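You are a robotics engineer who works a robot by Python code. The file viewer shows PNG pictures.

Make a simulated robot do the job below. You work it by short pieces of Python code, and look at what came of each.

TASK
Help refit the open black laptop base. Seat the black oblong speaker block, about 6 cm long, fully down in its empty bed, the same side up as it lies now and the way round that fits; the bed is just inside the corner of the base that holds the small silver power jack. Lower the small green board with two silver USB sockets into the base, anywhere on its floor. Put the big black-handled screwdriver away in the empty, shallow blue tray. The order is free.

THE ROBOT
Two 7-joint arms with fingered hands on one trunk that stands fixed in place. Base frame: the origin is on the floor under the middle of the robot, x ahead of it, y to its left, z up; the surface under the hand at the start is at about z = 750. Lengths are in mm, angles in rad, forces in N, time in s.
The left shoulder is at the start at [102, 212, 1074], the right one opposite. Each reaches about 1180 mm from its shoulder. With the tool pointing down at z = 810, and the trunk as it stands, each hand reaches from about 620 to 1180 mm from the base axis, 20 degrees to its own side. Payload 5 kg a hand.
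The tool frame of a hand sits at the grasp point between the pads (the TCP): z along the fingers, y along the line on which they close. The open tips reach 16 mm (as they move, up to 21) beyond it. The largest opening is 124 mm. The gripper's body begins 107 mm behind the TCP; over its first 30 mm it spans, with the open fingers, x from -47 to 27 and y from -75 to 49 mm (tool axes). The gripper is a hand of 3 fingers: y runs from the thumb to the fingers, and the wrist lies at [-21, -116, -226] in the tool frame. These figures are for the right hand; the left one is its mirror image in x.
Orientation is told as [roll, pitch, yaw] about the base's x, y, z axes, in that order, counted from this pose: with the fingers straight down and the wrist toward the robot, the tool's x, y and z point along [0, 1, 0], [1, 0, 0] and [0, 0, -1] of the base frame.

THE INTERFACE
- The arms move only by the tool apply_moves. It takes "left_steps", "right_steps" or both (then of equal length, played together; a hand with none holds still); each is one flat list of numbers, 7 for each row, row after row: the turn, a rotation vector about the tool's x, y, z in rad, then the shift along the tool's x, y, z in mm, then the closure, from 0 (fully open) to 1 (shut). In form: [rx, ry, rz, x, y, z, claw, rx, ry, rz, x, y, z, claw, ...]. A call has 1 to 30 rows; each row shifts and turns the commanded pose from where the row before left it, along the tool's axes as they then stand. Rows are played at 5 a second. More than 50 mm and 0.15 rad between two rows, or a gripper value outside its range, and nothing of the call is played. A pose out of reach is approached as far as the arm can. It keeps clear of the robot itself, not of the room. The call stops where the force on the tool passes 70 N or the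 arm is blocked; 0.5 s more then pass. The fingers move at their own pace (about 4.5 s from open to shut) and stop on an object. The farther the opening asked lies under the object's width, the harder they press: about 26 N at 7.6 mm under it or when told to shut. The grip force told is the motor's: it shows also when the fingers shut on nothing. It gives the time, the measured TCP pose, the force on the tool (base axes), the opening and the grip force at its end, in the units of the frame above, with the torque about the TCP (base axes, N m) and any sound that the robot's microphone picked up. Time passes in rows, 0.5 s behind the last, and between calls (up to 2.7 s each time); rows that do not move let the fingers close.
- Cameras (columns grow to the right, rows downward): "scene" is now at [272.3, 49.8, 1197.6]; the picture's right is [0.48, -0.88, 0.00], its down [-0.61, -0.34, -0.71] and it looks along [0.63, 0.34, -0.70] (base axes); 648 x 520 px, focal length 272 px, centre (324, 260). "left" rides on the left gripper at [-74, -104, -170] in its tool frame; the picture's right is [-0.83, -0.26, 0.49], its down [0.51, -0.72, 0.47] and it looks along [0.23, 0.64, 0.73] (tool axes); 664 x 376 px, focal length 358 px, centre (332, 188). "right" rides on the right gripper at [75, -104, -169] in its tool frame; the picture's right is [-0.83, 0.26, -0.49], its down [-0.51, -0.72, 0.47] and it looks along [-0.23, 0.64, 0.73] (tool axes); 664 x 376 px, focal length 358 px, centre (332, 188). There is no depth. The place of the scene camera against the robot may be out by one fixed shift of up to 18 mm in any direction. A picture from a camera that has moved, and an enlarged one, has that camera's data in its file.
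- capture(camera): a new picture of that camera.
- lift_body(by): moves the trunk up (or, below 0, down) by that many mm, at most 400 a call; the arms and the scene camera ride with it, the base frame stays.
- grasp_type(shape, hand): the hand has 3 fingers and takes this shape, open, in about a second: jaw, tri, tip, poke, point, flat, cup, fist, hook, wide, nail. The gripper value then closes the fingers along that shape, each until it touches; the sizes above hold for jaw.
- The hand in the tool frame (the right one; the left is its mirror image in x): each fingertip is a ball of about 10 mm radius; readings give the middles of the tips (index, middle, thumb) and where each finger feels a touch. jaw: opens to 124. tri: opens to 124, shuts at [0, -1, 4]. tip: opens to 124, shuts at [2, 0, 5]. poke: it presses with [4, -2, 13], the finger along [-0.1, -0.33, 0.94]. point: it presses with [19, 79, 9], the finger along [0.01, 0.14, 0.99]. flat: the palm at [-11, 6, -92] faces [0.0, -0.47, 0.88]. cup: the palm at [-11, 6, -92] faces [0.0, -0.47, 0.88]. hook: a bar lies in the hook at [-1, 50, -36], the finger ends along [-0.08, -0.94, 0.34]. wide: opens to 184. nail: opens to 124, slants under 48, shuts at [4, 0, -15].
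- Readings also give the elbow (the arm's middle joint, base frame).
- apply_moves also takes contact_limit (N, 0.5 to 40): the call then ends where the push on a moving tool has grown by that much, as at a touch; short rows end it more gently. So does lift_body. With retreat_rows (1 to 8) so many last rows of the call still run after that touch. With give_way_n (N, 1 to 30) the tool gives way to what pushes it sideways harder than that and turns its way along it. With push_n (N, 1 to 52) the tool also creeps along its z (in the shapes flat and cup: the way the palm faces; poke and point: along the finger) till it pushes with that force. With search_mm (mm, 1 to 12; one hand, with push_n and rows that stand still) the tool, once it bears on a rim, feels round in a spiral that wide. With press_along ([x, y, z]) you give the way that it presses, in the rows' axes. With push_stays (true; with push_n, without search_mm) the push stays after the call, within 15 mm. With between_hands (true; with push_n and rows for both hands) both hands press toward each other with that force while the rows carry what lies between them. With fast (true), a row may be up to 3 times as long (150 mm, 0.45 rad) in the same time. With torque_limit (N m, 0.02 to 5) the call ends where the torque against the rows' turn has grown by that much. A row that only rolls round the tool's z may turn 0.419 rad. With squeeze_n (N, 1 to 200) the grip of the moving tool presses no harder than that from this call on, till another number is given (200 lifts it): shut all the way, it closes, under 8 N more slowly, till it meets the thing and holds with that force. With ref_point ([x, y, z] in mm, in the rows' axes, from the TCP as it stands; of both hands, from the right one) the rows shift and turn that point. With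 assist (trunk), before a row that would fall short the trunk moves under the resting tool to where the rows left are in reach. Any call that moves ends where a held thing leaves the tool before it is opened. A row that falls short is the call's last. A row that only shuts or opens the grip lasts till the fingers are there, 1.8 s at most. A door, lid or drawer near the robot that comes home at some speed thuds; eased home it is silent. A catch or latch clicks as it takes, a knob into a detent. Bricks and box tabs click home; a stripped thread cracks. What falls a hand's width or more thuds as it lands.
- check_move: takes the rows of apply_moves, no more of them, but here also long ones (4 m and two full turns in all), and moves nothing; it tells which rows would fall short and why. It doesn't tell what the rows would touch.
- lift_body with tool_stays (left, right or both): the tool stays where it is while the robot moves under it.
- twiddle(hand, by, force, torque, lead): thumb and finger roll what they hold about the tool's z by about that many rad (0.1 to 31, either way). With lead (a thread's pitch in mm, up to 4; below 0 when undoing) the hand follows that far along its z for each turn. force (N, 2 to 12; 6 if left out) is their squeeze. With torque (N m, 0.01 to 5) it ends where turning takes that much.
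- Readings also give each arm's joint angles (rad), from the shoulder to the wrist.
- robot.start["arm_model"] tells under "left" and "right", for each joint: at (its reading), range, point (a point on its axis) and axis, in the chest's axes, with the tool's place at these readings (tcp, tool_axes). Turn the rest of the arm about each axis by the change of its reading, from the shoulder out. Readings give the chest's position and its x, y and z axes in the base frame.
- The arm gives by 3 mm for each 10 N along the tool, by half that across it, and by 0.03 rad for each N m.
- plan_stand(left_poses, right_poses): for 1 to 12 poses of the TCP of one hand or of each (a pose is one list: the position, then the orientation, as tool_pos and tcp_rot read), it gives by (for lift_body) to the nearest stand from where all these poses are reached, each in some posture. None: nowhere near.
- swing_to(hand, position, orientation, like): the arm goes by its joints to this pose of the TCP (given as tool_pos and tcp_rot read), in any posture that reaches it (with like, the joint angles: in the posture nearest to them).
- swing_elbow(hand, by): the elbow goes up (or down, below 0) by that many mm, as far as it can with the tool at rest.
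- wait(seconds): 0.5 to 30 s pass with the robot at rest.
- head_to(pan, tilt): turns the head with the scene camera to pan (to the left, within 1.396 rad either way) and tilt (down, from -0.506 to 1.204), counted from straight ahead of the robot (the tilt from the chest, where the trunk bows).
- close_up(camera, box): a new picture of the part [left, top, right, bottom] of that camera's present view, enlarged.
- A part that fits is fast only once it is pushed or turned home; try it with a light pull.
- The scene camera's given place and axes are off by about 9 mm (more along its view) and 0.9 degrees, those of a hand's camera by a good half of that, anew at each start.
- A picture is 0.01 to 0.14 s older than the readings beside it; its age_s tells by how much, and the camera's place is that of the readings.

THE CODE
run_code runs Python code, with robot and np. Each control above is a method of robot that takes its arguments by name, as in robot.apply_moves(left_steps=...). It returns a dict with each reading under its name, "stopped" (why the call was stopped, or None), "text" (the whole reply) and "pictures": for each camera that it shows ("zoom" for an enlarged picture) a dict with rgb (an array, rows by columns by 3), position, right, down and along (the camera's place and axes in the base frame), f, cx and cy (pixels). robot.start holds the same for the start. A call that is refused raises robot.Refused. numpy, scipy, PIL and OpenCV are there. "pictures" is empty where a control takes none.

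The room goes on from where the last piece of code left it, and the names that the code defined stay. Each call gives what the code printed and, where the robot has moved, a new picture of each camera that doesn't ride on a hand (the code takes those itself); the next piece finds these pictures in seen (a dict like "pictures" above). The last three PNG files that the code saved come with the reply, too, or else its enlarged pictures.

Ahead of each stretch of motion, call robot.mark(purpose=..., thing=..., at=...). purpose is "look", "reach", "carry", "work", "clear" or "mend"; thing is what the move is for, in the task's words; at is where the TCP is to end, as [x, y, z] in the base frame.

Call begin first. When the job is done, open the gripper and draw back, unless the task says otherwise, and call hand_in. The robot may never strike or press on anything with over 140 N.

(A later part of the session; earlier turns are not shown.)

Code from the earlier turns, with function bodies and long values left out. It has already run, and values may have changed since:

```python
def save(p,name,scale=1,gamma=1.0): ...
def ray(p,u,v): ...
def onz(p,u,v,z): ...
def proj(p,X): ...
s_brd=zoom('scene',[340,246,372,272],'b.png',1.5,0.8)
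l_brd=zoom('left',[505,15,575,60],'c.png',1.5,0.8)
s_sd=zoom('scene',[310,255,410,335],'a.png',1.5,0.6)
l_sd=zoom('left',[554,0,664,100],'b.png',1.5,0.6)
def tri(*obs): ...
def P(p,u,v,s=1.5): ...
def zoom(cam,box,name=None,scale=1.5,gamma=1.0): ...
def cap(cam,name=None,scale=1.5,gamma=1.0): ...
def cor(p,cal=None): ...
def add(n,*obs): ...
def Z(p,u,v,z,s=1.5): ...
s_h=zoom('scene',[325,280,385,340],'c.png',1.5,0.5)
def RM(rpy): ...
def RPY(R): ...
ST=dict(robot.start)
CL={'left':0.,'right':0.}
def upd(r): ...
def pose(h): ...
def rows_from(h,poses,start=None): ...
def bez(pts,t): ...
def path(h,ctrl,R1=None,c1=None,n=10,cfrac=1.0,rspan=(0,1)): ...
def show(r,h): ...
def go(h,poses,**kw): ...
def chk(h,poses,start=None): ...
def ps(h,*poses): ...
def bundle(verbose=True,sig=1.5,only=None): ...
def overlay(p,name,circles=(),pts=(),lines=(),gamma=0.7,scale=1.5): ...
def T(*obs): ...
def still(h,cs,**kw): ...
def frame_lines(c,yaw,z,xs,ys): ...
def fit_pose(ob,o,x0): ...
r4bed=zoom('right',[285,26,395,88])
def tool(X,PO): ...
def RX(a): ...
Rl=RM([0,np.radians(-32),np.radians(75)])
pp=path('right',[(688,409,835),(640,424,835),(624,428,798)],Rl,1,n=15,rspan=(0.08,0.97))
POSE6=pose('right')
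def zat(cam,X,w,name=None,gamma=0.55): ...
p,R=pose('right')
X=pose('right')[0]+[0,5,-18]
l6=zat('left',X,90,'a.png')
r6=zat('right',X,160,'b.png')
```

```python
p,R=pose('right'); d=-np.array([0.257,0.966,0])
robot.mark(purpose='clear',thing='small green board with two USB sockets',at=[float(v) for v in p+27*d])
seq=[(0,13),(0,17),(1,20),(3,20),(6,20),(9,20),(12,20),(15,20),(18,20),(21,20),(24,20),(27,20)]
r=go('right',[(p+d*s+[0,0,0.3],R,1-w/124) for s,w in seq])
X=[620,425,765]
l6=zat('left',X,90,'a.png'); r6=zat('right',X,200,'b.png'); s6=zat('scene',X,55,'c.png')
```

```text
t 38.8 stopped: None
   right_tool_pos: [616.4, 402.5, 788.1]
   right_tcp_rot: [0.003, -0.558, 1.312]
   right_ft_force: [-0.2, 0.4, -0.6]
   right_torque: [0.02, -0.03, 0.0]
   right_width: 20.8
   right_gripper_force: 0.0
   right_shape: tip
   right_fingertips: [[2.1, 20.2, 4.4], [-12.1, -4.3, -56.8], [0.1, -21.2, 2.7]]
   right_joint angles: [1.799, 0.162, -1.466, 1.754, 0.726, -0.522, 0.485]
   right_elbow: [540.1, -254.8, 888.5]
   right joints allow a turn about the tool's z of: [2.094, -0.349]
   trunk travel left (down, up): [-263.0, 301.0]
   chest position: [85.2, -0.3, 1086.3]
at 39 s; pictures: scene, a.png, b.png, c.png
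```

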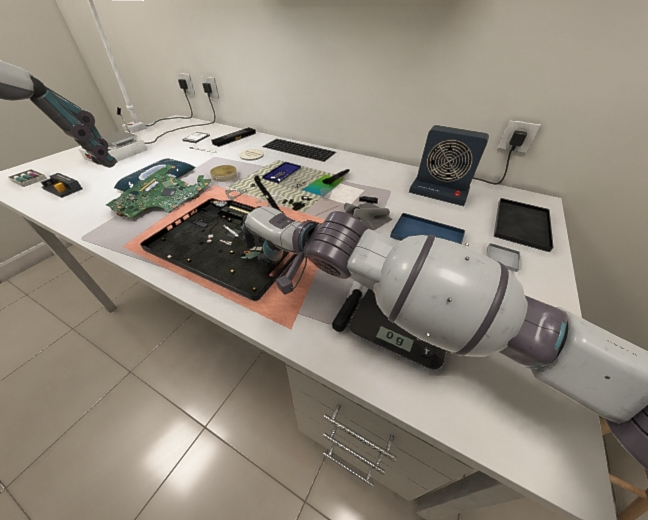

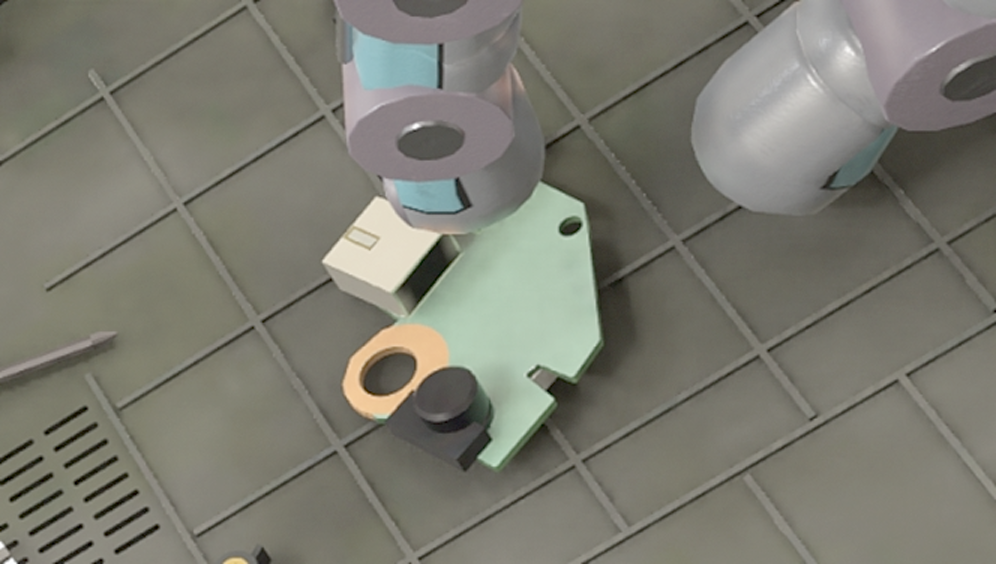

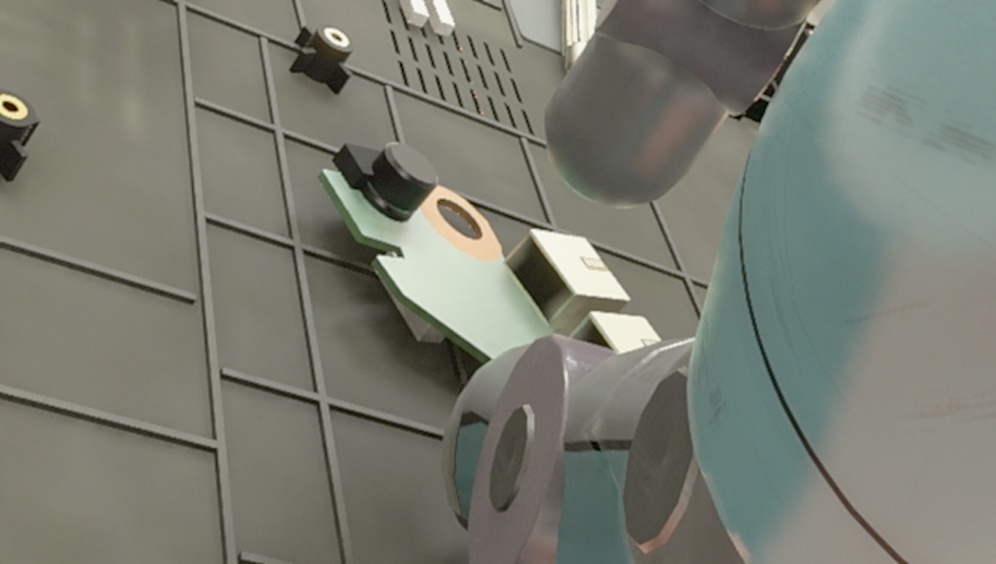

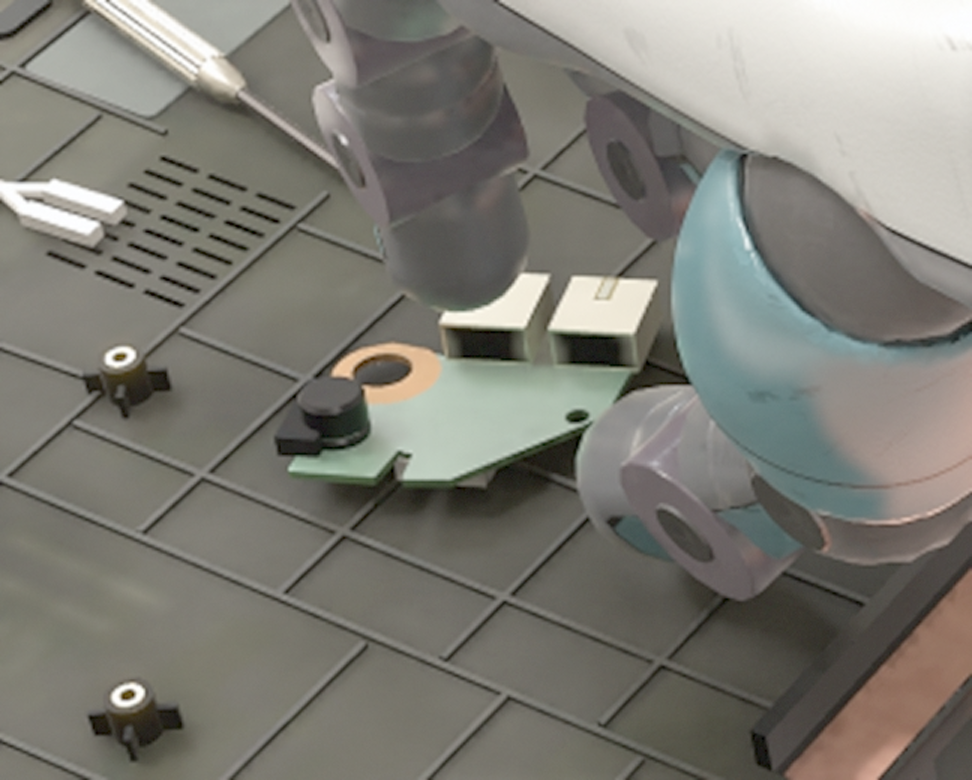

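```python
PT=bundle(only=('f1','brd5','brd6','spk','tray'))
print('neck',T((s_sd,484,338),(l_sd,715,247)))
for z in (764.5,):
    print('butt', Z(s_h,184,603,z),Z(s_h,319,655,z),Z(s_h,251,628,z))
    for n,uv in dict(hl=(355,432),hr=(466,492),hl2=(228,636),hr2=(350,697)).items(): print(n,Z(s_sd,*uv,z))
for z in (764,766,768,770):
    print(z,'scale edge scene',Z(s_sd,690,103,z)[:2],Z(s_sd,420,585,z)[:2],'left bright',Z(l_sd,560,78,z)[:2],Z(l_sd,800,213,z)[:2],'left top',Z(l_sd,560,64,z)[:2],Z(l_sd,800,199,z)[:2])
save(l_sd['rgb'][0:200,290:664],'a.png',2.6,0.45)
save(r4bed,'b.png',1.5,0.5)
Rs=RM([0,np.radians(17),np.radians(90)])
pp=path('right',[(610,390,880),(590,200,900),(588,160,845)],Rs,0.2,n=13,rspan=(0.05,1))
chk('right',pp+[(np.array([588,160,775.]),Rs,0.5)])
```

```text
cost 17.526317750507125
scene [ 0.558  0.539 -0.094] [ 1.638 -9.765  3.601] +- [2.6 3.2 1.5]
left [0.104 0.238 0.096] [-1.569 -1.222 -3.238] +- [2.4 1.7 2. ]
right [-0.411  0.161 -0.313] [ 6.904 -3.039  6.327] +- [0.9 1.2 1.2]
spk0 [1008.3  252.9  761.1] [0.21, 0.1, 0.11] [1.1 1.2 1.7]
spk1 [988.7 247.4 762.3] [0.04, 0.02] [1.3 1.2 2. ]
spk2 [988.2 247.2 752.2] [0.31, 0.08, 0.19] [1.1 1.2 1.6]
spk3 [974.  302.6 762.1] [0.1, 0.17, 1.25] [1.2 1.2 1.7]
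spk4 [973.7 302.6 752.1] [0.12, 0.04, 0.26, 0.03] [1.1 1.1 1.6]
spk5 [995.1 299.5 760.9] [0.12, 0.03, 0.05] [1.1 1.2 1.7]
brd5 [777.1 212.  751.8] [0.09, 0.11, 0.17] [0.9 0.7 1.6]
brd6 [730.6 159.8 762.7] [0.23, 0.25] [1.  0.7 1.7]
tray0 [962.6 162.6 763.4] [0.19, 0.19] [1.8 1.2 2.3]
tray1 [963.1  -5.3 763.3] [0.04, 0.06] [2.1 1.4 2.3]
tray2 [855.9  -5.2 764.1] [0.19, 0.27] [1.3 1.1 2.1]
tray3 [856.4 162.9 763.6] [0.09, 0.09] [1.2 0.9 2. ]
tray4 [938.2 181.8 749.9] [0.16, 0.16] [1.7 1.2 2.2]
f1i [762.6 214.4 810.2] [0.29, 0.47, array([-1.9, -0.8, -0.1])] [1.5 0.9 1.3]
f1t [692.1 210.6 808.3] [0.15, 0.57, array([ 0.3,  0.2, -3.1])] [0.8 0.7 1.9]
neck (array([640.749, 158.84 , 763.095]), [0.54, 0.54])
butt [533.904 169.451 764.5  ] [535.547 148.949 764.5  ] [534.841 159.274 764.5  ]
hl [604.02  172.115 764.5  ]
hr [601.006 145.83  764.5  ]
hl2 [547.137 172.694 764.5  ]
hr2 [546.173 146.16  764.5  ]
764 scale edge scene [729.964 144.368] [576.186 144.944] left bright [711.428 143.512] [635.198 143.538] left top [715.58 140.48] [638.687 140.797]
766 scale edge scene [727.916 143.95 ] [574.84  144.523] left bright [709.544 144.949] [633.663 144.975] left top [713.677 141.932] [637.136 142.246]
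768 scale edge scene [725.867 143.532] [573.494 144.103] left bright [707.66  146.387] [632.128 146.412] left top [711.774 143.383] [635.585 143.696]
770 scale edge scene [723.819 143.115] [572.147 143.683] left bright [705.775 147.824] [630.594 147.849] left top [709.871 144.834] [634.034 145.146]
every row is in reach
right fingertips at the last pose, as now bent (base frame): [[586.0, 178.0, 763.0], [600.0, 173.0, 829.0], [588.0, 139.0, 777.0]]
at 39 s; pictures: scene, a.png, b.png
```

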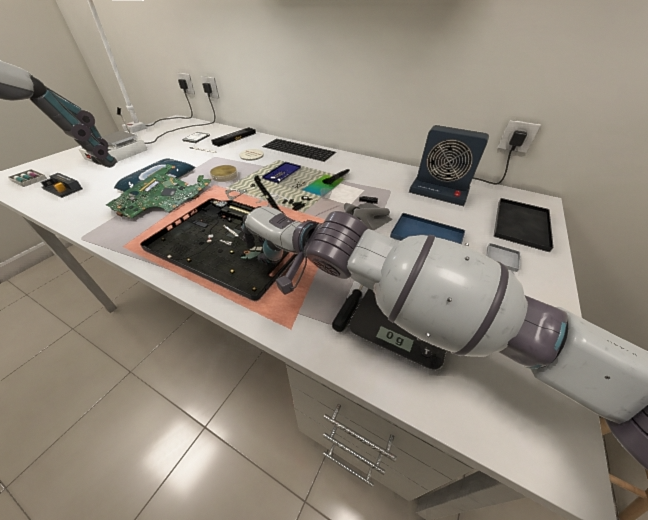

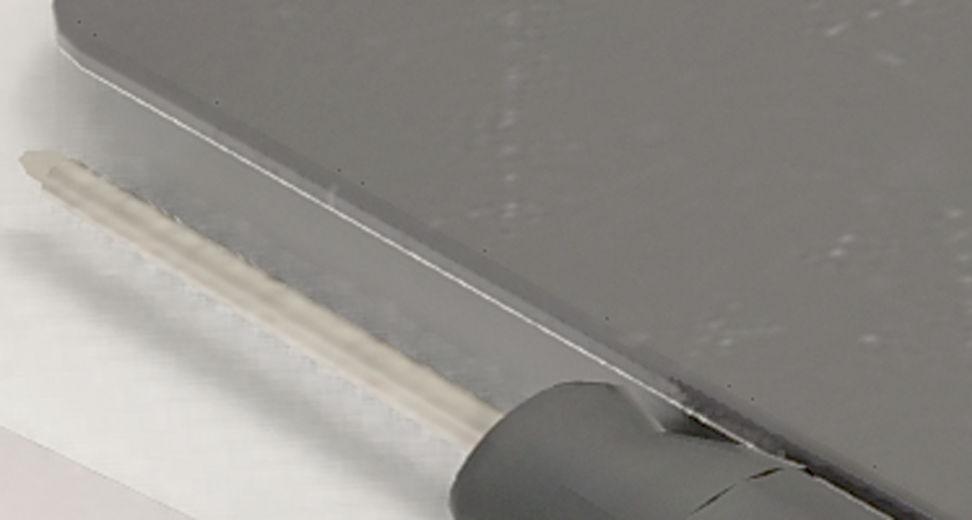

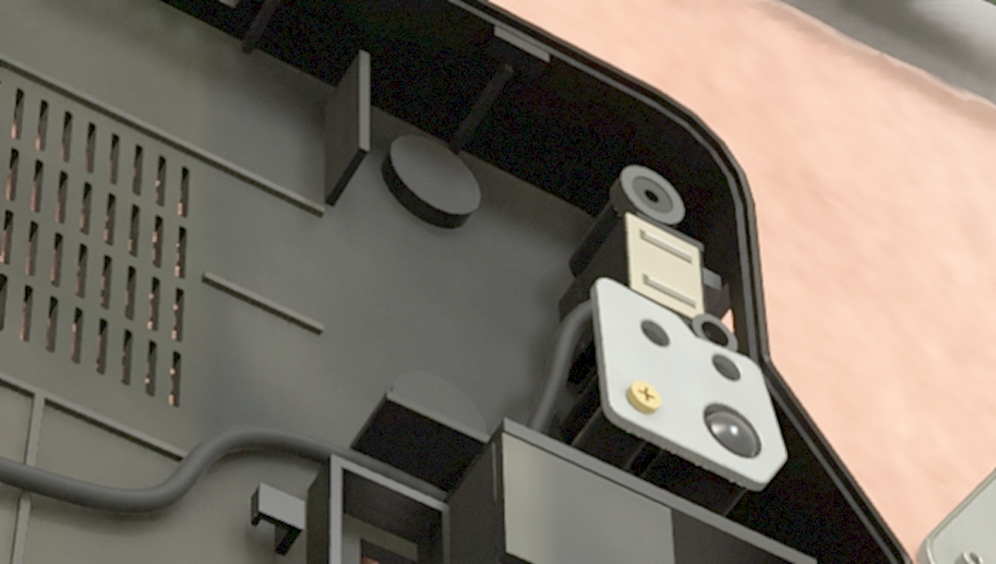

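```python
robot.mark(purpose='reach',thing='big black-handled screwdriver',at=[587,162,776])
Rs=RM([0,np.radians(20),np.radians(90)])
pp=path('right',[(612,392,880),(590,200,900),(587,160,845)],Rs,0.25,n=13,rspan=(0.05,1))
chk('right',pp+[(np.array([588,160,775.]),Rs,0.5)])
r=go('right',pp)
r=upd(robot.grasp_type(shape='jaw',hand='right')); CL['right']=0
r=go('right',path('right',[(587,161,802)],Rs,1-38/124,n=12,cfrac=0.7))
POSE7=pose('right'); TIPS7=np.array(ST['right_fingertips'])
X=[590,160,780]
l7=zat('left',X,110,'a.png'); r7=zoom('right',[120,130,560,376],'b.png',1.5,0.55); s7=zat('scene',X,90,'c.png')
```

```text
every row is in reach
right fingertips at the last pose, as now bent (base frame): [[586.0, 177.0, 762.0], [600.0, 176.0, 828.0], [588.0, 139.0, 778.0]]
t 41.8 stopped: None
   right_tool_pos: [585.8, 159.0, 843.2]
   right_tcp_rot: [-0.003, 0.349, 1.573]
   right_ft_force: [-0.4, 0.6, -0.1]
   right_torque: [-0.02, -0.02, -0.03]
   right_width: 85.0
   right_gripper_force: 0.0
   right_shape: tip
   right_fingertips: [[0.0, 52.5, 5.3], [-12.1, -4.3, -56.8], [0.2, -53.1, 3.4]]
   right_joint angles: [2.311, 0.288, -1.632, 1.857, 1.653, -1.215, -0.009]
   right_elbow: [567.6, -313.7, 1120.6]
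   right joints allow a turn about the tool's z of: [3.142, -2.793]
   trunk travel left (down, up): [-263.0, 301.0]
   chest position: [85.2, -0.2, 1086.2]
t 45.6 stopped: None
   right_tool_pos: [587.6, 161.4, 802.6]
   right_tcp_rot: [0.0, 0.35, 1.57]
   right_ft_force: [0.2, 0.4, 0.4]
   right_torque: [-0.02, 0.01, 0.03]
   right_width: 37.9
   right_gripper_force: 0.1
   right_shape: jaw
   right_fingertips: [[8.1, 28.0, 5.2], [-15.0, 28.7, 5.1], [0.1, -30.2, 3.0]]
   right_joint angles: [2.265, 0.281, -1.672, 1.852, 1.595, -1.176, -0.005]
   right_elbow: [571.3, -310.0, 1098.1]
   right joints allow a turn about the tool's z of: [2.967, -2.967]
   trunk travel left (down, up): [-263.0, 301.0]
   chest position: [85.2, -0.3, 1086.8]
at 46 s; pictures: scene, a.png, b.png, c.png
```

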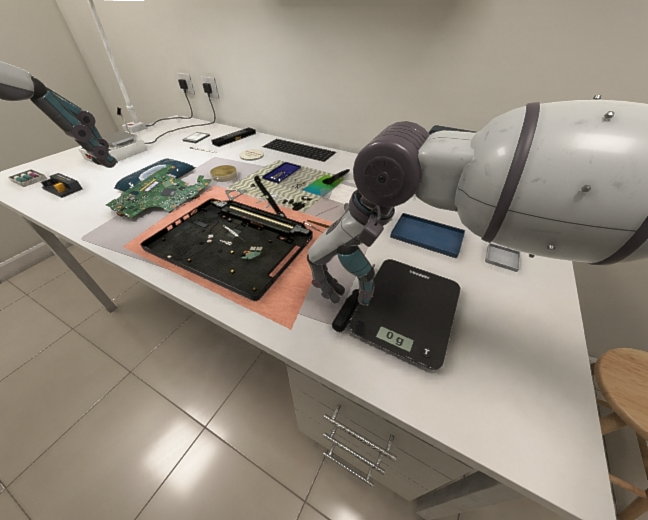

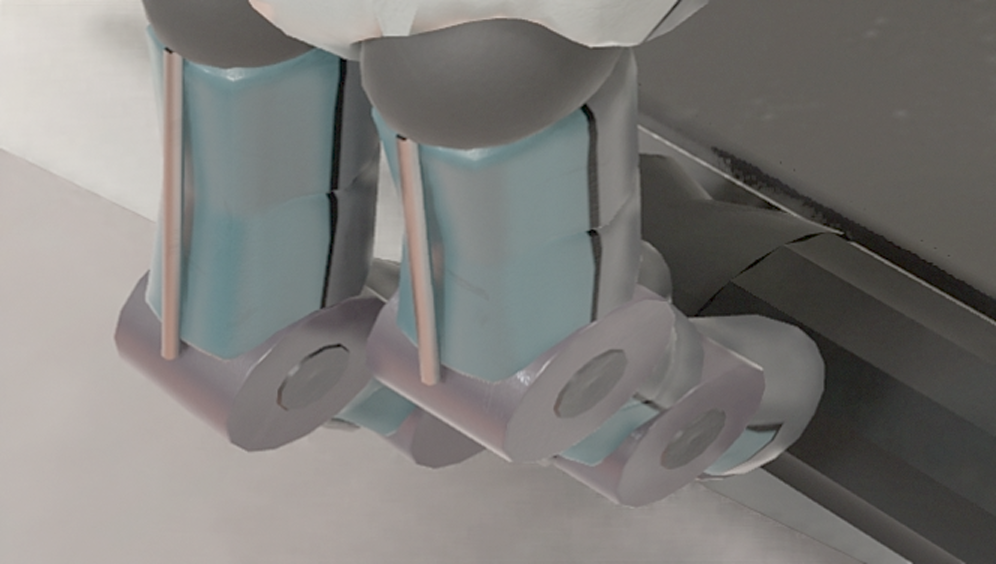

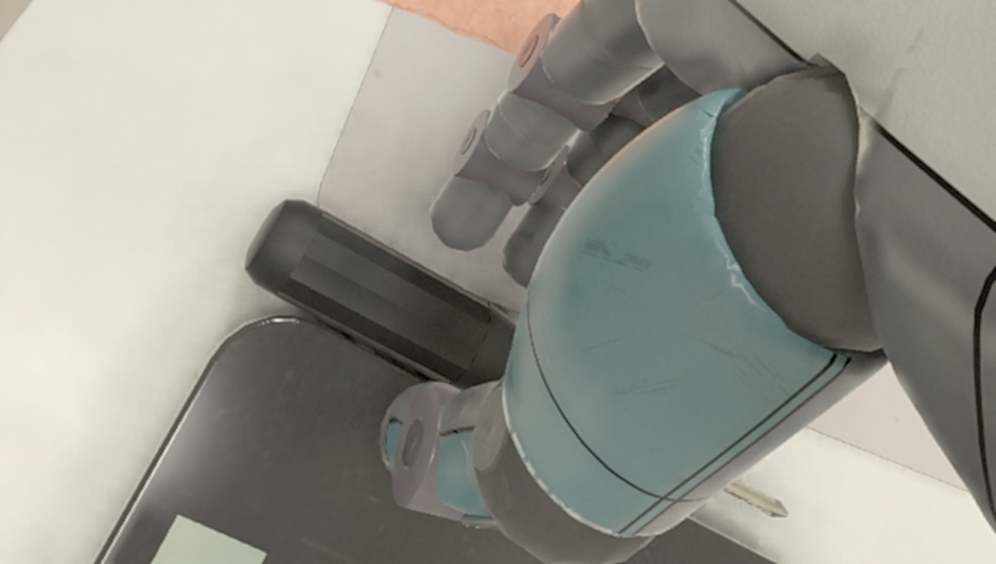

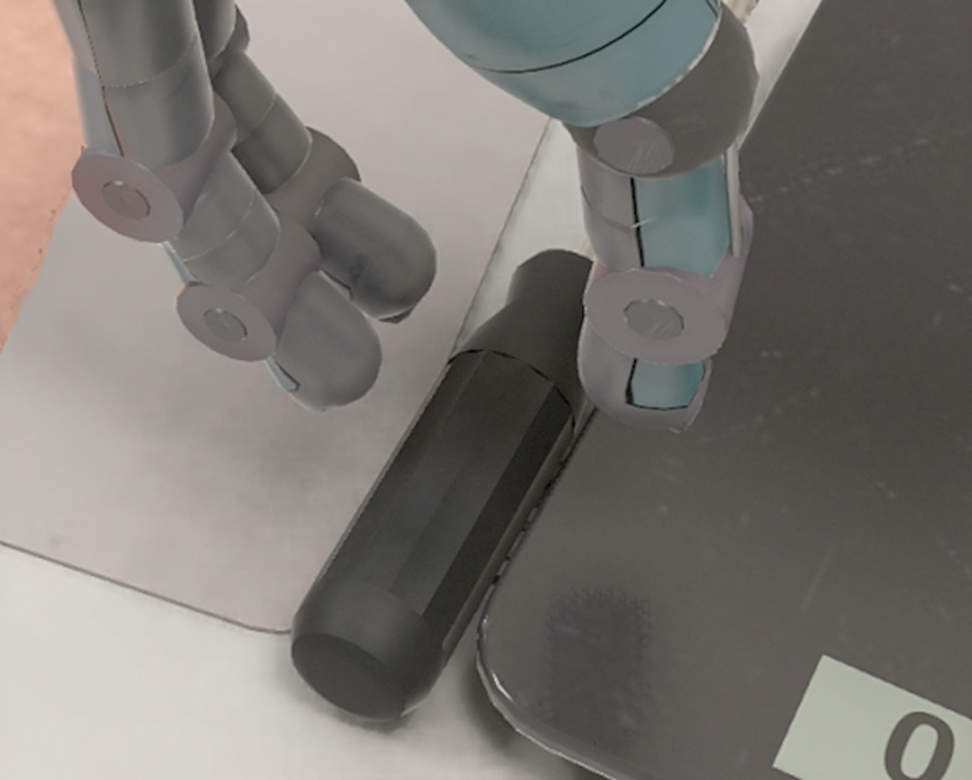

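```python
print('display corner',T((r7,177,515),(s7,823,655)),'tip',T((r7,787,514),(s_brd,934,493),(l_brd,829,15)))
print('handle edges',Z(r7,320,207,764),Z(r7,430,268,764),Z(r7,290,303,764),Z(r7,380,350,764),Z(r7,262,238,764))
r=go('right',path('right',[(587,164,790),(587,164,777)],Rs,1-31/124,n=7,cfrac=0.14),contact_limit=2)
X=[590,160,770]
r7=zoom('right',[120,130,560,376],'b.png',1.5,0.55); s7=zat('scene',X,80,'c.png')
```

```text
display corner (array([548.532,  90.736, 803.318]), [5.11, 5.11]) tip (array([730.484, 160.107, 763.218]), [0.6, 0.37, 0.42])
handle edges [545.428 173.076 764.   ] [582.361 173.356 764.   ] [551.146 146.099 764.   ] [579.868 146.196 764.   ] [535.773 157.823 764.   ]
t 47.5 stopped: None
   right_tool_pos: [588.8, 164.2, 776.1]
   right_tcp_rot: [0.0, 0.35, 1.57]
   right_ft_force: [-1.5, 0.5, 0.6]
   right_torque: [0.02, 0.02, 0.03]
   right_width: 31.7
   right_gripper_force: 0.0
   right_shape: jaw
   right_fingertips: [[7.8, 25.4, 4.7], [-15.7, 25.7, 4.6], [-0.7, -27.7, 2.9]]
   right_joint angles: [2.241, 0.271, -1.702, 1.84, 1.564, -1.147, -0.003]
   right_elbow: [573.0, -306.5, 1083.1]
   right joints allow a turn about the tool's z of: [2.967, -2.967]
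   trunk travel left (down, up): [-263.0, 301.0]
   chest position: [85.3, 0.2, 1086.8]
at 48 s; pictures: scene, b.png, c.png
```

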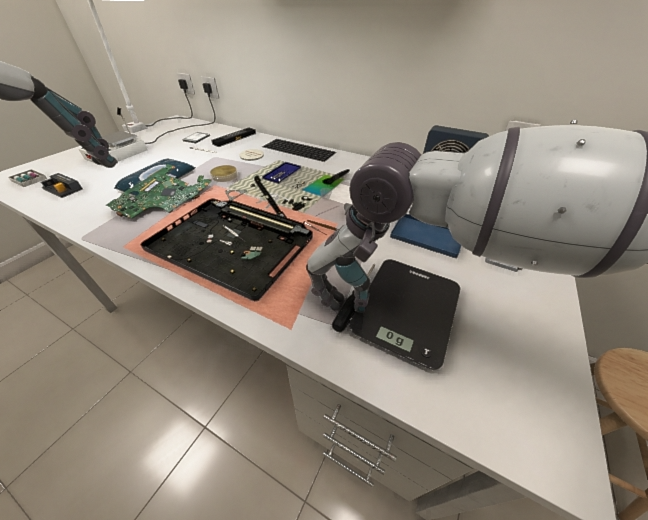

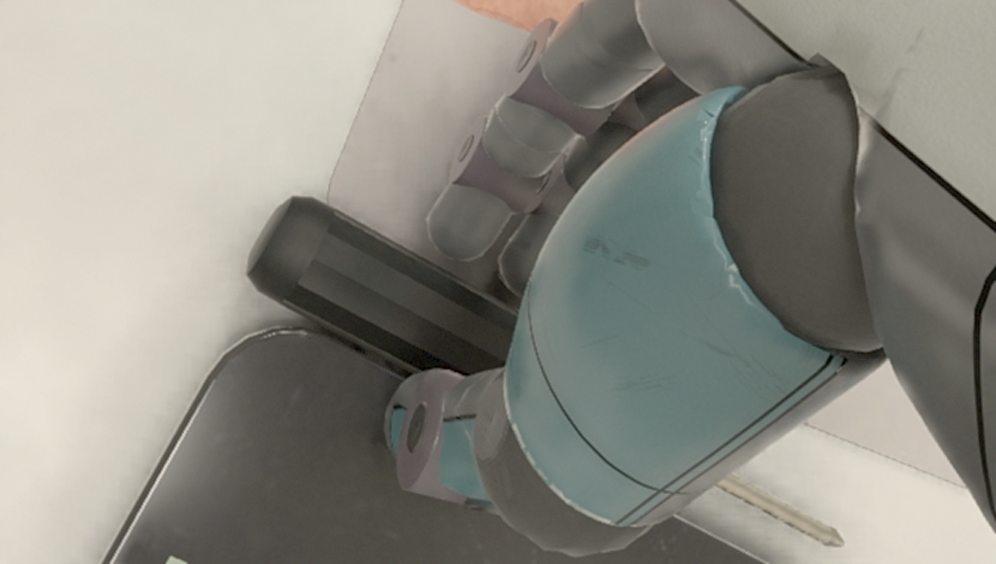

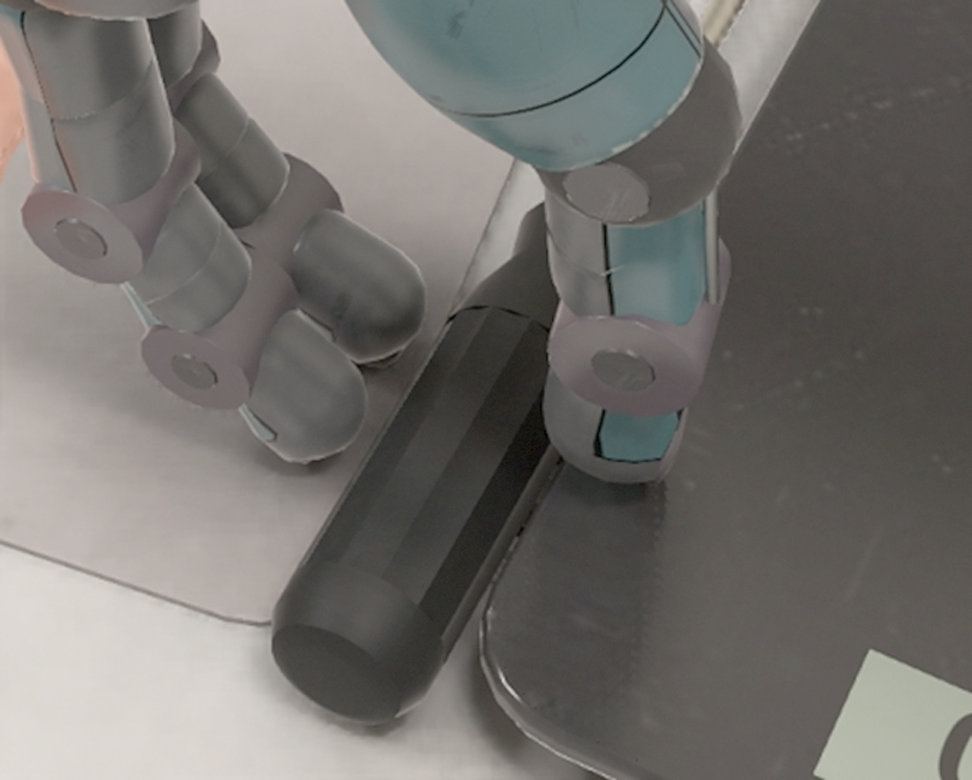

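```python
robot.mark(purpose='work',thing='big black-handled screwdriver',at=[588,186,777])
r=still('right',[1,1],squeeze_n=4)
p,R=pose('right')
r=go('right',[(p+[0,dy,dz],R,1) for dy,dz in ((1.5,0.5),(4,1),(8,1.3),(12,1.3),(16,1.3),(19,1.3),(21,1.3))],contact_limit=6)
X=[590,175,770]
r7=zoom('right',[120,130,560,376],'b.png',1.5,0.55); s7=zat('scene',X,80,'c.png')
```

```text
t 49.0 stopped: None
   right_tool_pos: [588.8, 164.1, 776.3]
   right_tcp_rot: [-0.002, 0.35, 1.57]
   right_ft_force: [0.0, -0.1, 0.0]
   right_mean force: [0.07, 0.11, 0.08]
   right_torque: [0.0, 0.04, -0.02]
   right_width: 17.4
   right_gripper_force: 3.5
   right_shape: jaw
   right_fingertips: [[7.5, 18.3, 4.8], [-15.2, 17.5, 4.3], [0.3, -19.9, 2.8]]
   right_touch: [[9.1, 10.8, 8.1], [-15.6, 10.1, 7.6], [-0.1, -12.0, 6.6]]
   right_joint angles: [2.241, 0.271, -1.702, 1.84, 1.564, -1.148, -0.005]
   right_elbow: [573.0, -306.5, 1083.1]
   right joints allow a turn about the tool's z of: [2.967, -2.967]
   trunk travel left (down, up): [-263.0, 301.0]
   chest position: [85.2, 0.2, 1086.8]
t 50.8 stopped: stopped in row 7 (right hand): the force on the tool changed by as much as was asked; the commanded pose now lies on the row's line, as far along as the tool got
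   right_tool_pos: [588.2, 178.8, 781.3]
   right_tcp_rot: [-0.004, 0.352, 1.573]
   right_ft_force: [-0.2, -1.0, 4.6]
   right_torque: [-0.03, -0.01, 0.02]
   right_width: 15.7
   right_gripper_force: 4.1
   right_shape: jaw
   right_fingertips: [[7.4, 14.5, 3.9], [-15.1, 15.3, 4.5], [-1.0, -18.0, 3.0]]
   right_touch: [-, [-17.4, 9.2, 11.2], [0.2, -12.3, 8.6]]
   right_joint angles: [2.239, 0.241, -1.691, 1.817, 1.566, -1.159, 0.002]
   right_elbow: [574.5, -291.7, 1081.0]
   right joints allow a turn about the tool's z of: [2.967, -2.967]
   trunk travel left (down, up): [-263.0, 300.0]
   chest position: [85.0, 0.0, 1086.9]
   stopped in row 7 (right hand): the force on the tool changed by as much as was asked; the commanded pose now lies on the row's line, as far along as the tool got
at 51 s; pictures: scene, b.png, c.png
```

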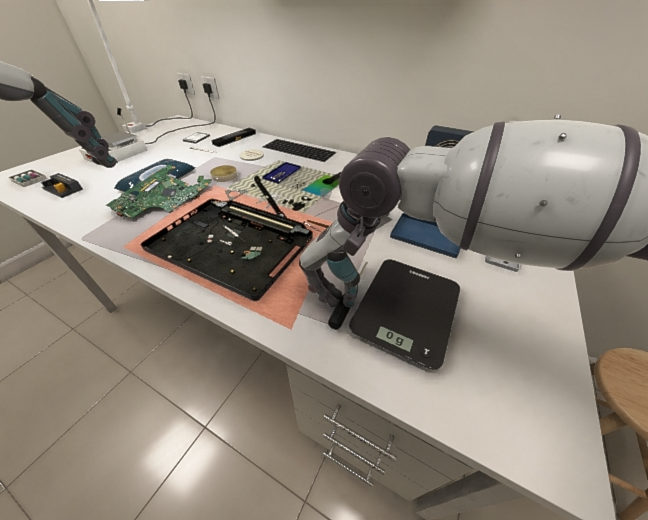

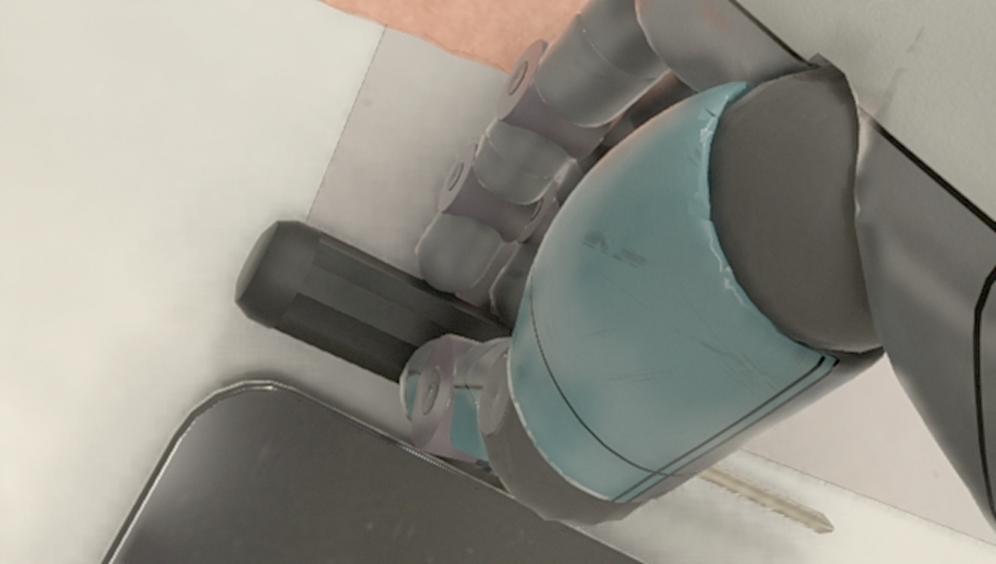

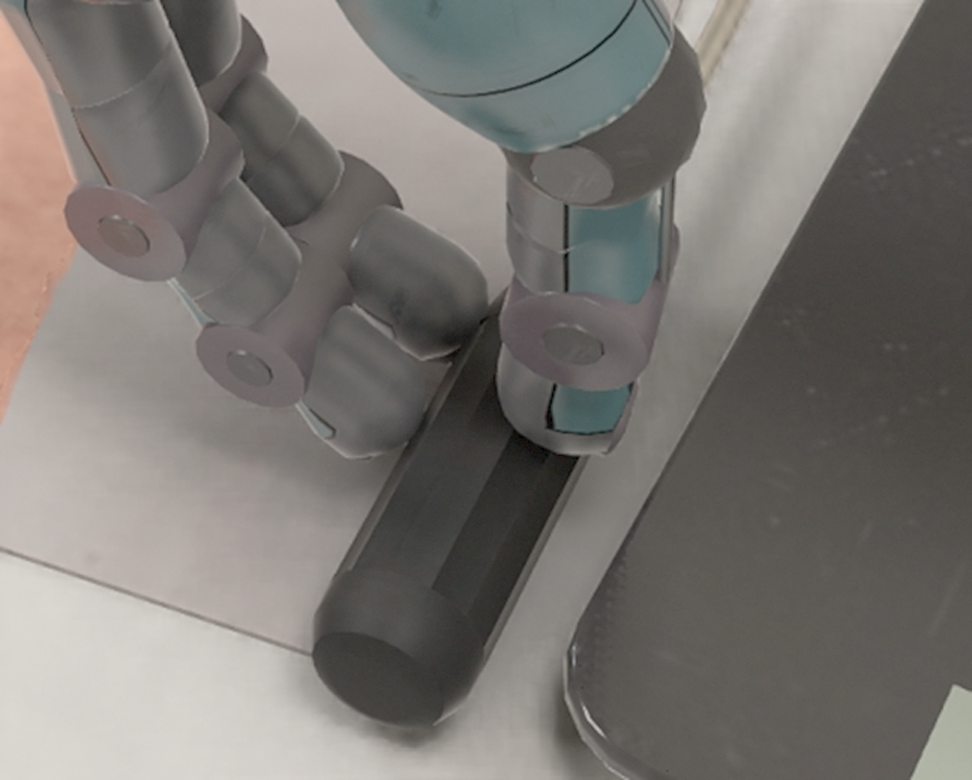

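```python
print('handle edges',Z(r7,330,232,764),Z(r7,400,268,764),Z(r7,280,333,764),Z(r7,390,377,764),Z(r7,832,528,763))
p,R=pose('right')
robot.mark(purpose='work',thing='big black-handled screwdriver',at=[588,213,782])
dys=[2,5,8.5,12,15.5,19,22.5,26,29,31.5,33,34]
dzs=[0.3,0.7,1.1,1.4,1.6,1.7,1.7,1.7,1.5,1.3,1.2,1.1]
r=go('right',[(p+[0,dy,dz],R,1-19/124) for dy,dz in zip(dys,dzs)],push_n=2.5,press_along=[float(v) for v in R.T@np.array([0,0,-1.])])
X=[590,185,770]
r7=zoom('right',[120,130,560,376],'b.png',1.5,0.55); s7=zat('scene',X,100,'c.png'); l7=zoom('left',[530,0,664,110],'a.png',1.5,0.55)
```

```text
handle edges [548.985 181.627 764.   ] [569.976 182.305 764.   ] [550.183 153.866 764.   ] [580.676 156.577 764.   ] [732.051 177.23  763.   ]
t 53.8 stopped: None
   right_tool_pos: [587.5, 213.3, 782.9]
   right_tcp_rot: [0.001, 0.348, 1.571]
   right_ft_force: [-1.3, -0.7, 1.7]
   right_torque: [-0.06, 0.01, 0.01]
   right_width: 19.4
   right_gripper_force: 0.1
   right_shape: jaw
   right_fingertips: [[9.4, 15.9, 4.0], [-15.4, 16.8, 5.4], [-0.7, -19.0, 2.1]]
   right_touch: [-, -, [3.4, -21.3, 15.0]]
   right_joint angles: [2.232, 0.173, -1.674, 1.758, 1.569, -1.169, 0.012]
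   right_elbow: [576.9, -258.5, 1079.2]
   right joints allow a turn about the tool's z of: [2.967, -2.443]
   trunk travel left (down, up): [-263.0, 300.0]
   chest position: [85.2, 0.2, 1086.8]
at 54 s; pictures: scene, b.png, c.png, a.png
```

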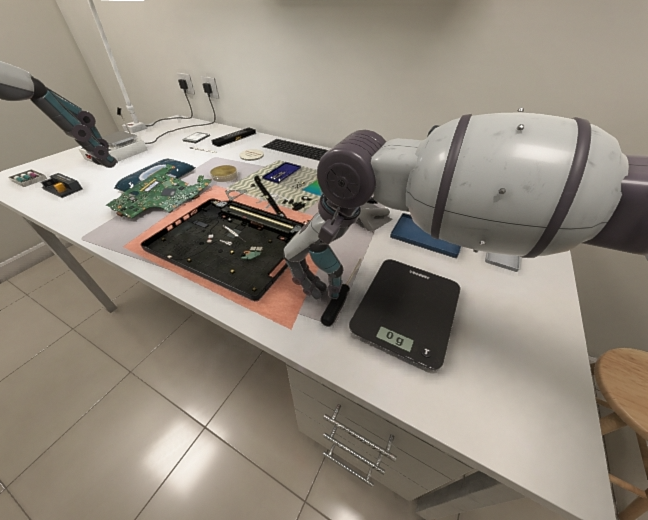

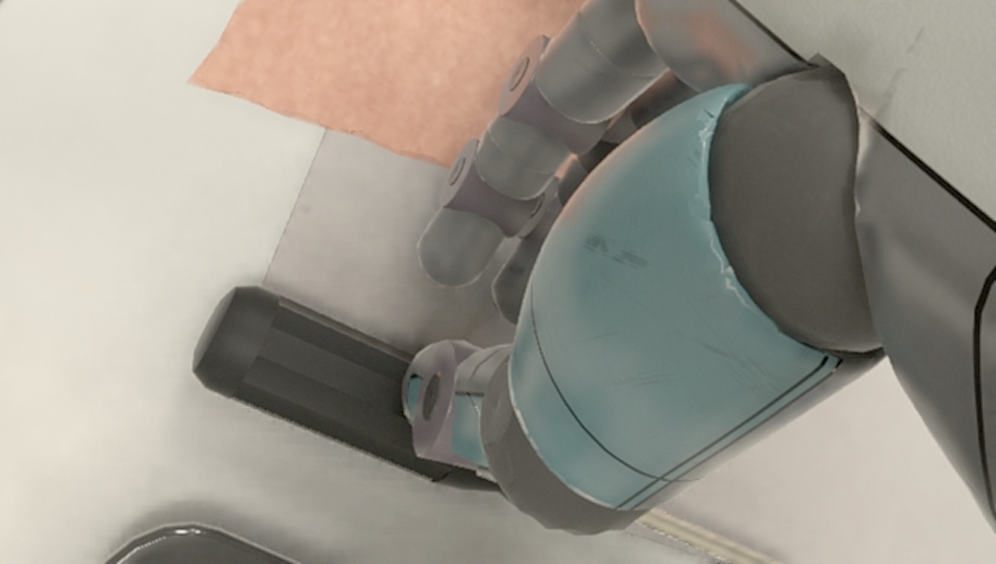

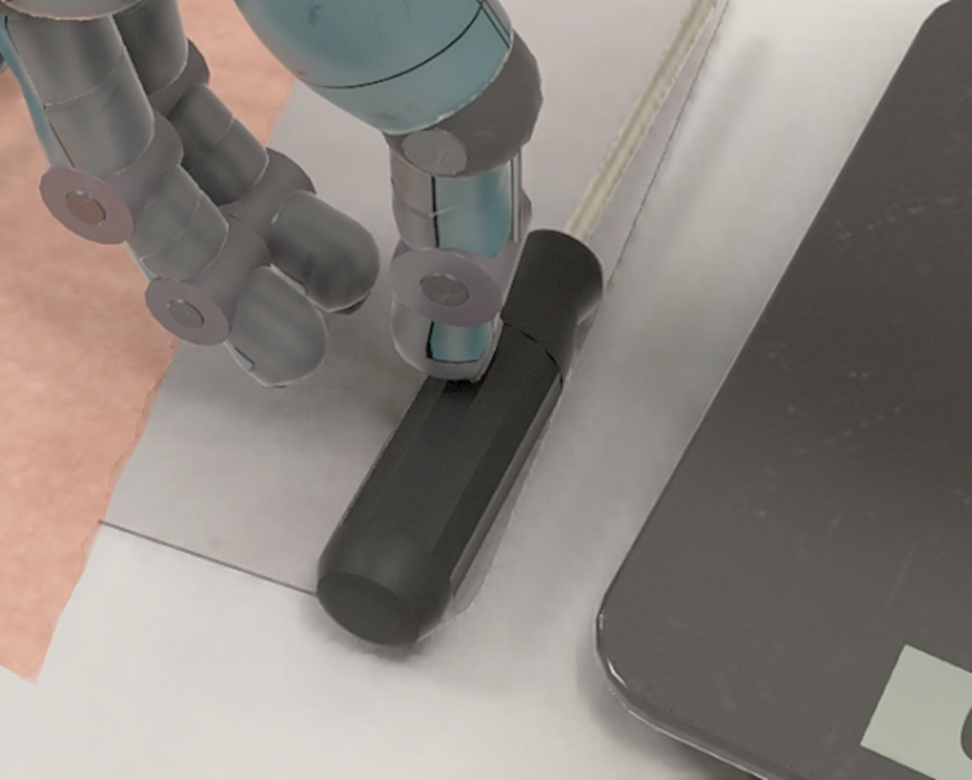

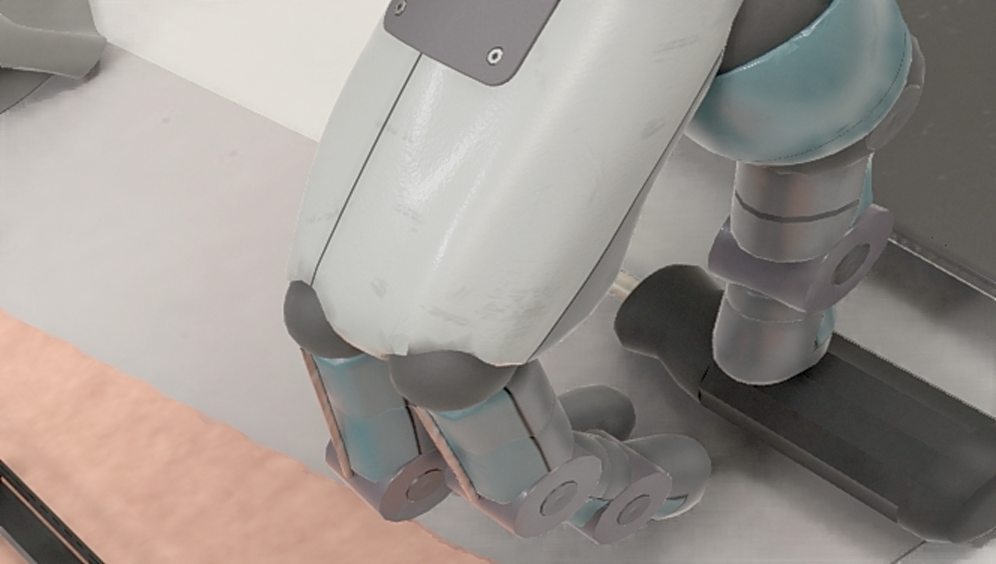

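```python
print(Z(r7,280,295,764.5),Z(r7,400,352,764.5),Z(r7,238,400,764.5),Z(r7,432,481,764.5),Z(r7,655,522,763.5),Z(r7,745,560,763.5))
print(Z(s7,370,609,764.5),Z(s7,577,232,763.5),Z(s7,705,2,763))
s8=zoom('scene',[305,250,405,330],'a.png',1.5,0.6)
```

```text
[544.985 196.741 764.5  ] [579.68 198.12 764.5 ] [548.46  170.638 764.5  ] [602.54  173.442 764.5  ] [670.22 189.62 763.5 ] [703.666 191.722 763.5  ]
[535.788 182.927 764.5  ] [643.137 188.809 763.5  ] [724.606 192.833 763.   ]
at 54 s; pictures: a.png
```

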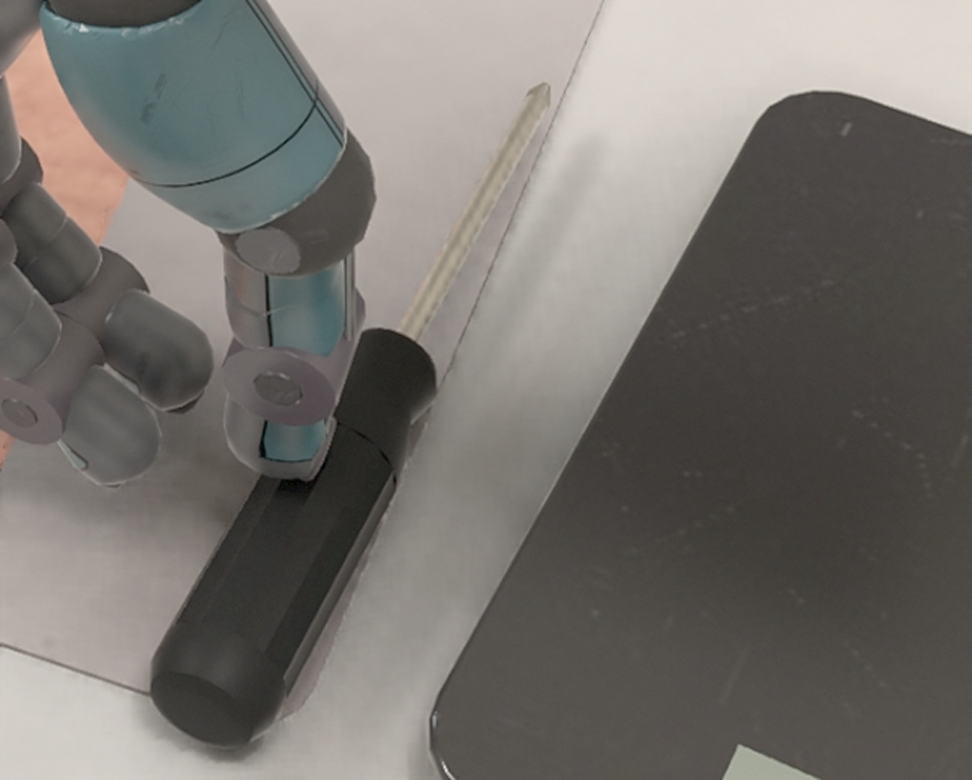

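```python
print(Z(s8,545,83,763))
robot.mark(purpose='reach',thing='big black-handled screwdriver',at=[586,186.5,768.5])
Rs2=RM([0,0,np.radians(93)])
pp=path('right',[(587.5,212,808),(586,186.5,815),(586,186.5,786)],Rs2,1-33/124,n=9,cfrac=0.45,rspan=(0.12,0.85))
for q,Q,c in pp: print(q.round(0),(q+Q@[0,-11.5-62*(1-c),15]).round(0),(q+Q@[0,9.5+62*(1-c),15]).round(0))
r=go('right',pp)
r=go('right',path('right',[(586,186.5,768.5)],Rs2,None,n=5),contact_limit=2.5)
r7=zoom('right',[120,130,560,376],'b.png',1.5,0.55); s8=zoom('scene',[305,250,405,330],'a.png',1.5,0.6)
```

```text
[730.92  193.911 763.   ]
[587. 213. 786.] [587. 187. 780.] [587. 227. 765.]
[587. 212. 791.] [587. 184. 785.] [587. 228. 770.]
[587. 209. 797.] [588. 180. 790.] [587. 228. 776.]
[587. 204. 803.] [588. 173. 794.] [586. 226. 783.]
[587. 196. 805.] [588. 166. 794.] [586. 220. 787.]
[586. 190. 801.] [587. 161. 787.] [585. 215. 784.]
[586. 187. 794.] [588. 159. 779.] [585. 213. 779.]
[586. 187. 789.] [587. 159. 774.] [585. 213. 774.]
[586. 186. 786.] [587. 159. 771.] [585. 212. 771.]
t 56.0 stopped: None
   right_tool_pos: [585.4, 186.4, 787.2]
   right_tcp_rot: [-0.001, 0.0, 1.621]
   right_ft_force: [0.0, -1.6, 0.5]
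   right_torque: [0.0, 0.07, -0.01]
   right_width: 32.8
   right_gripper_force: 0.1
   right_shape: jaw
   right_fingertips: [[8.7, 26.2, 4.8], [-16.2, 26.2, 5.2], [-0.2, -26.9, 3.0]]
   right_joint angles: [2.1, 0.405, -1.58, 1.918, 1.538, -0.915, -0.136]
   right_elbow: [552.4, -365.2, 1023.7]
   right joints allow a turn about the tool's z of: [2.793, -2.967]
   trunk travel left (down, up): [-263.0, 300.0]
   chest position: [85.4, 0.1, 1086.5]
t 57.9 stopped: stopped in row 5 (right hand): the force on the tool changed by as much as was asked; the commanded pose now lies on the row's line, as far along as the tool got
   right_tool_pos: [585.3, 186.3, 767.9]
   right_tcp_rot: [-0.001, 0.0, 1.621]
   right_ft_force: [-0.4, -0.2, 0.9]
   right_torque: [0.01, 0.01, 0.01]
   right_width: 33.1
   right_gripper_force: 0.0
   right_shape: jaw
   right_fingertips: [[8.7, 26.2, 4.8], [-16.2, 26.2, 5.2], [-0.2, -26.9, 3.0]]
   right_touch: [[14.3, 27.0, 15.7], -, -]
   right_joint angles: [2.073, 0.403, -1.59, 1.909, 1.513, -0.902, -0.145]
   right_elbow: [553.0, -368.4, 1010.6]
   right joints allow a turn about the tool's z of: [2.793, -2.967]
   trunk travel left (down, up): [-263.0, 301.0]
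   chest position: [85.3, 0.2, 1086.5]
   stopped in row 5 (right hand): the force on the tool changed by as much as was asked; the commanded pose now lies on the row's line, as far along as the tool got
at 58 s; pictures: scene, b.png, a.png
```

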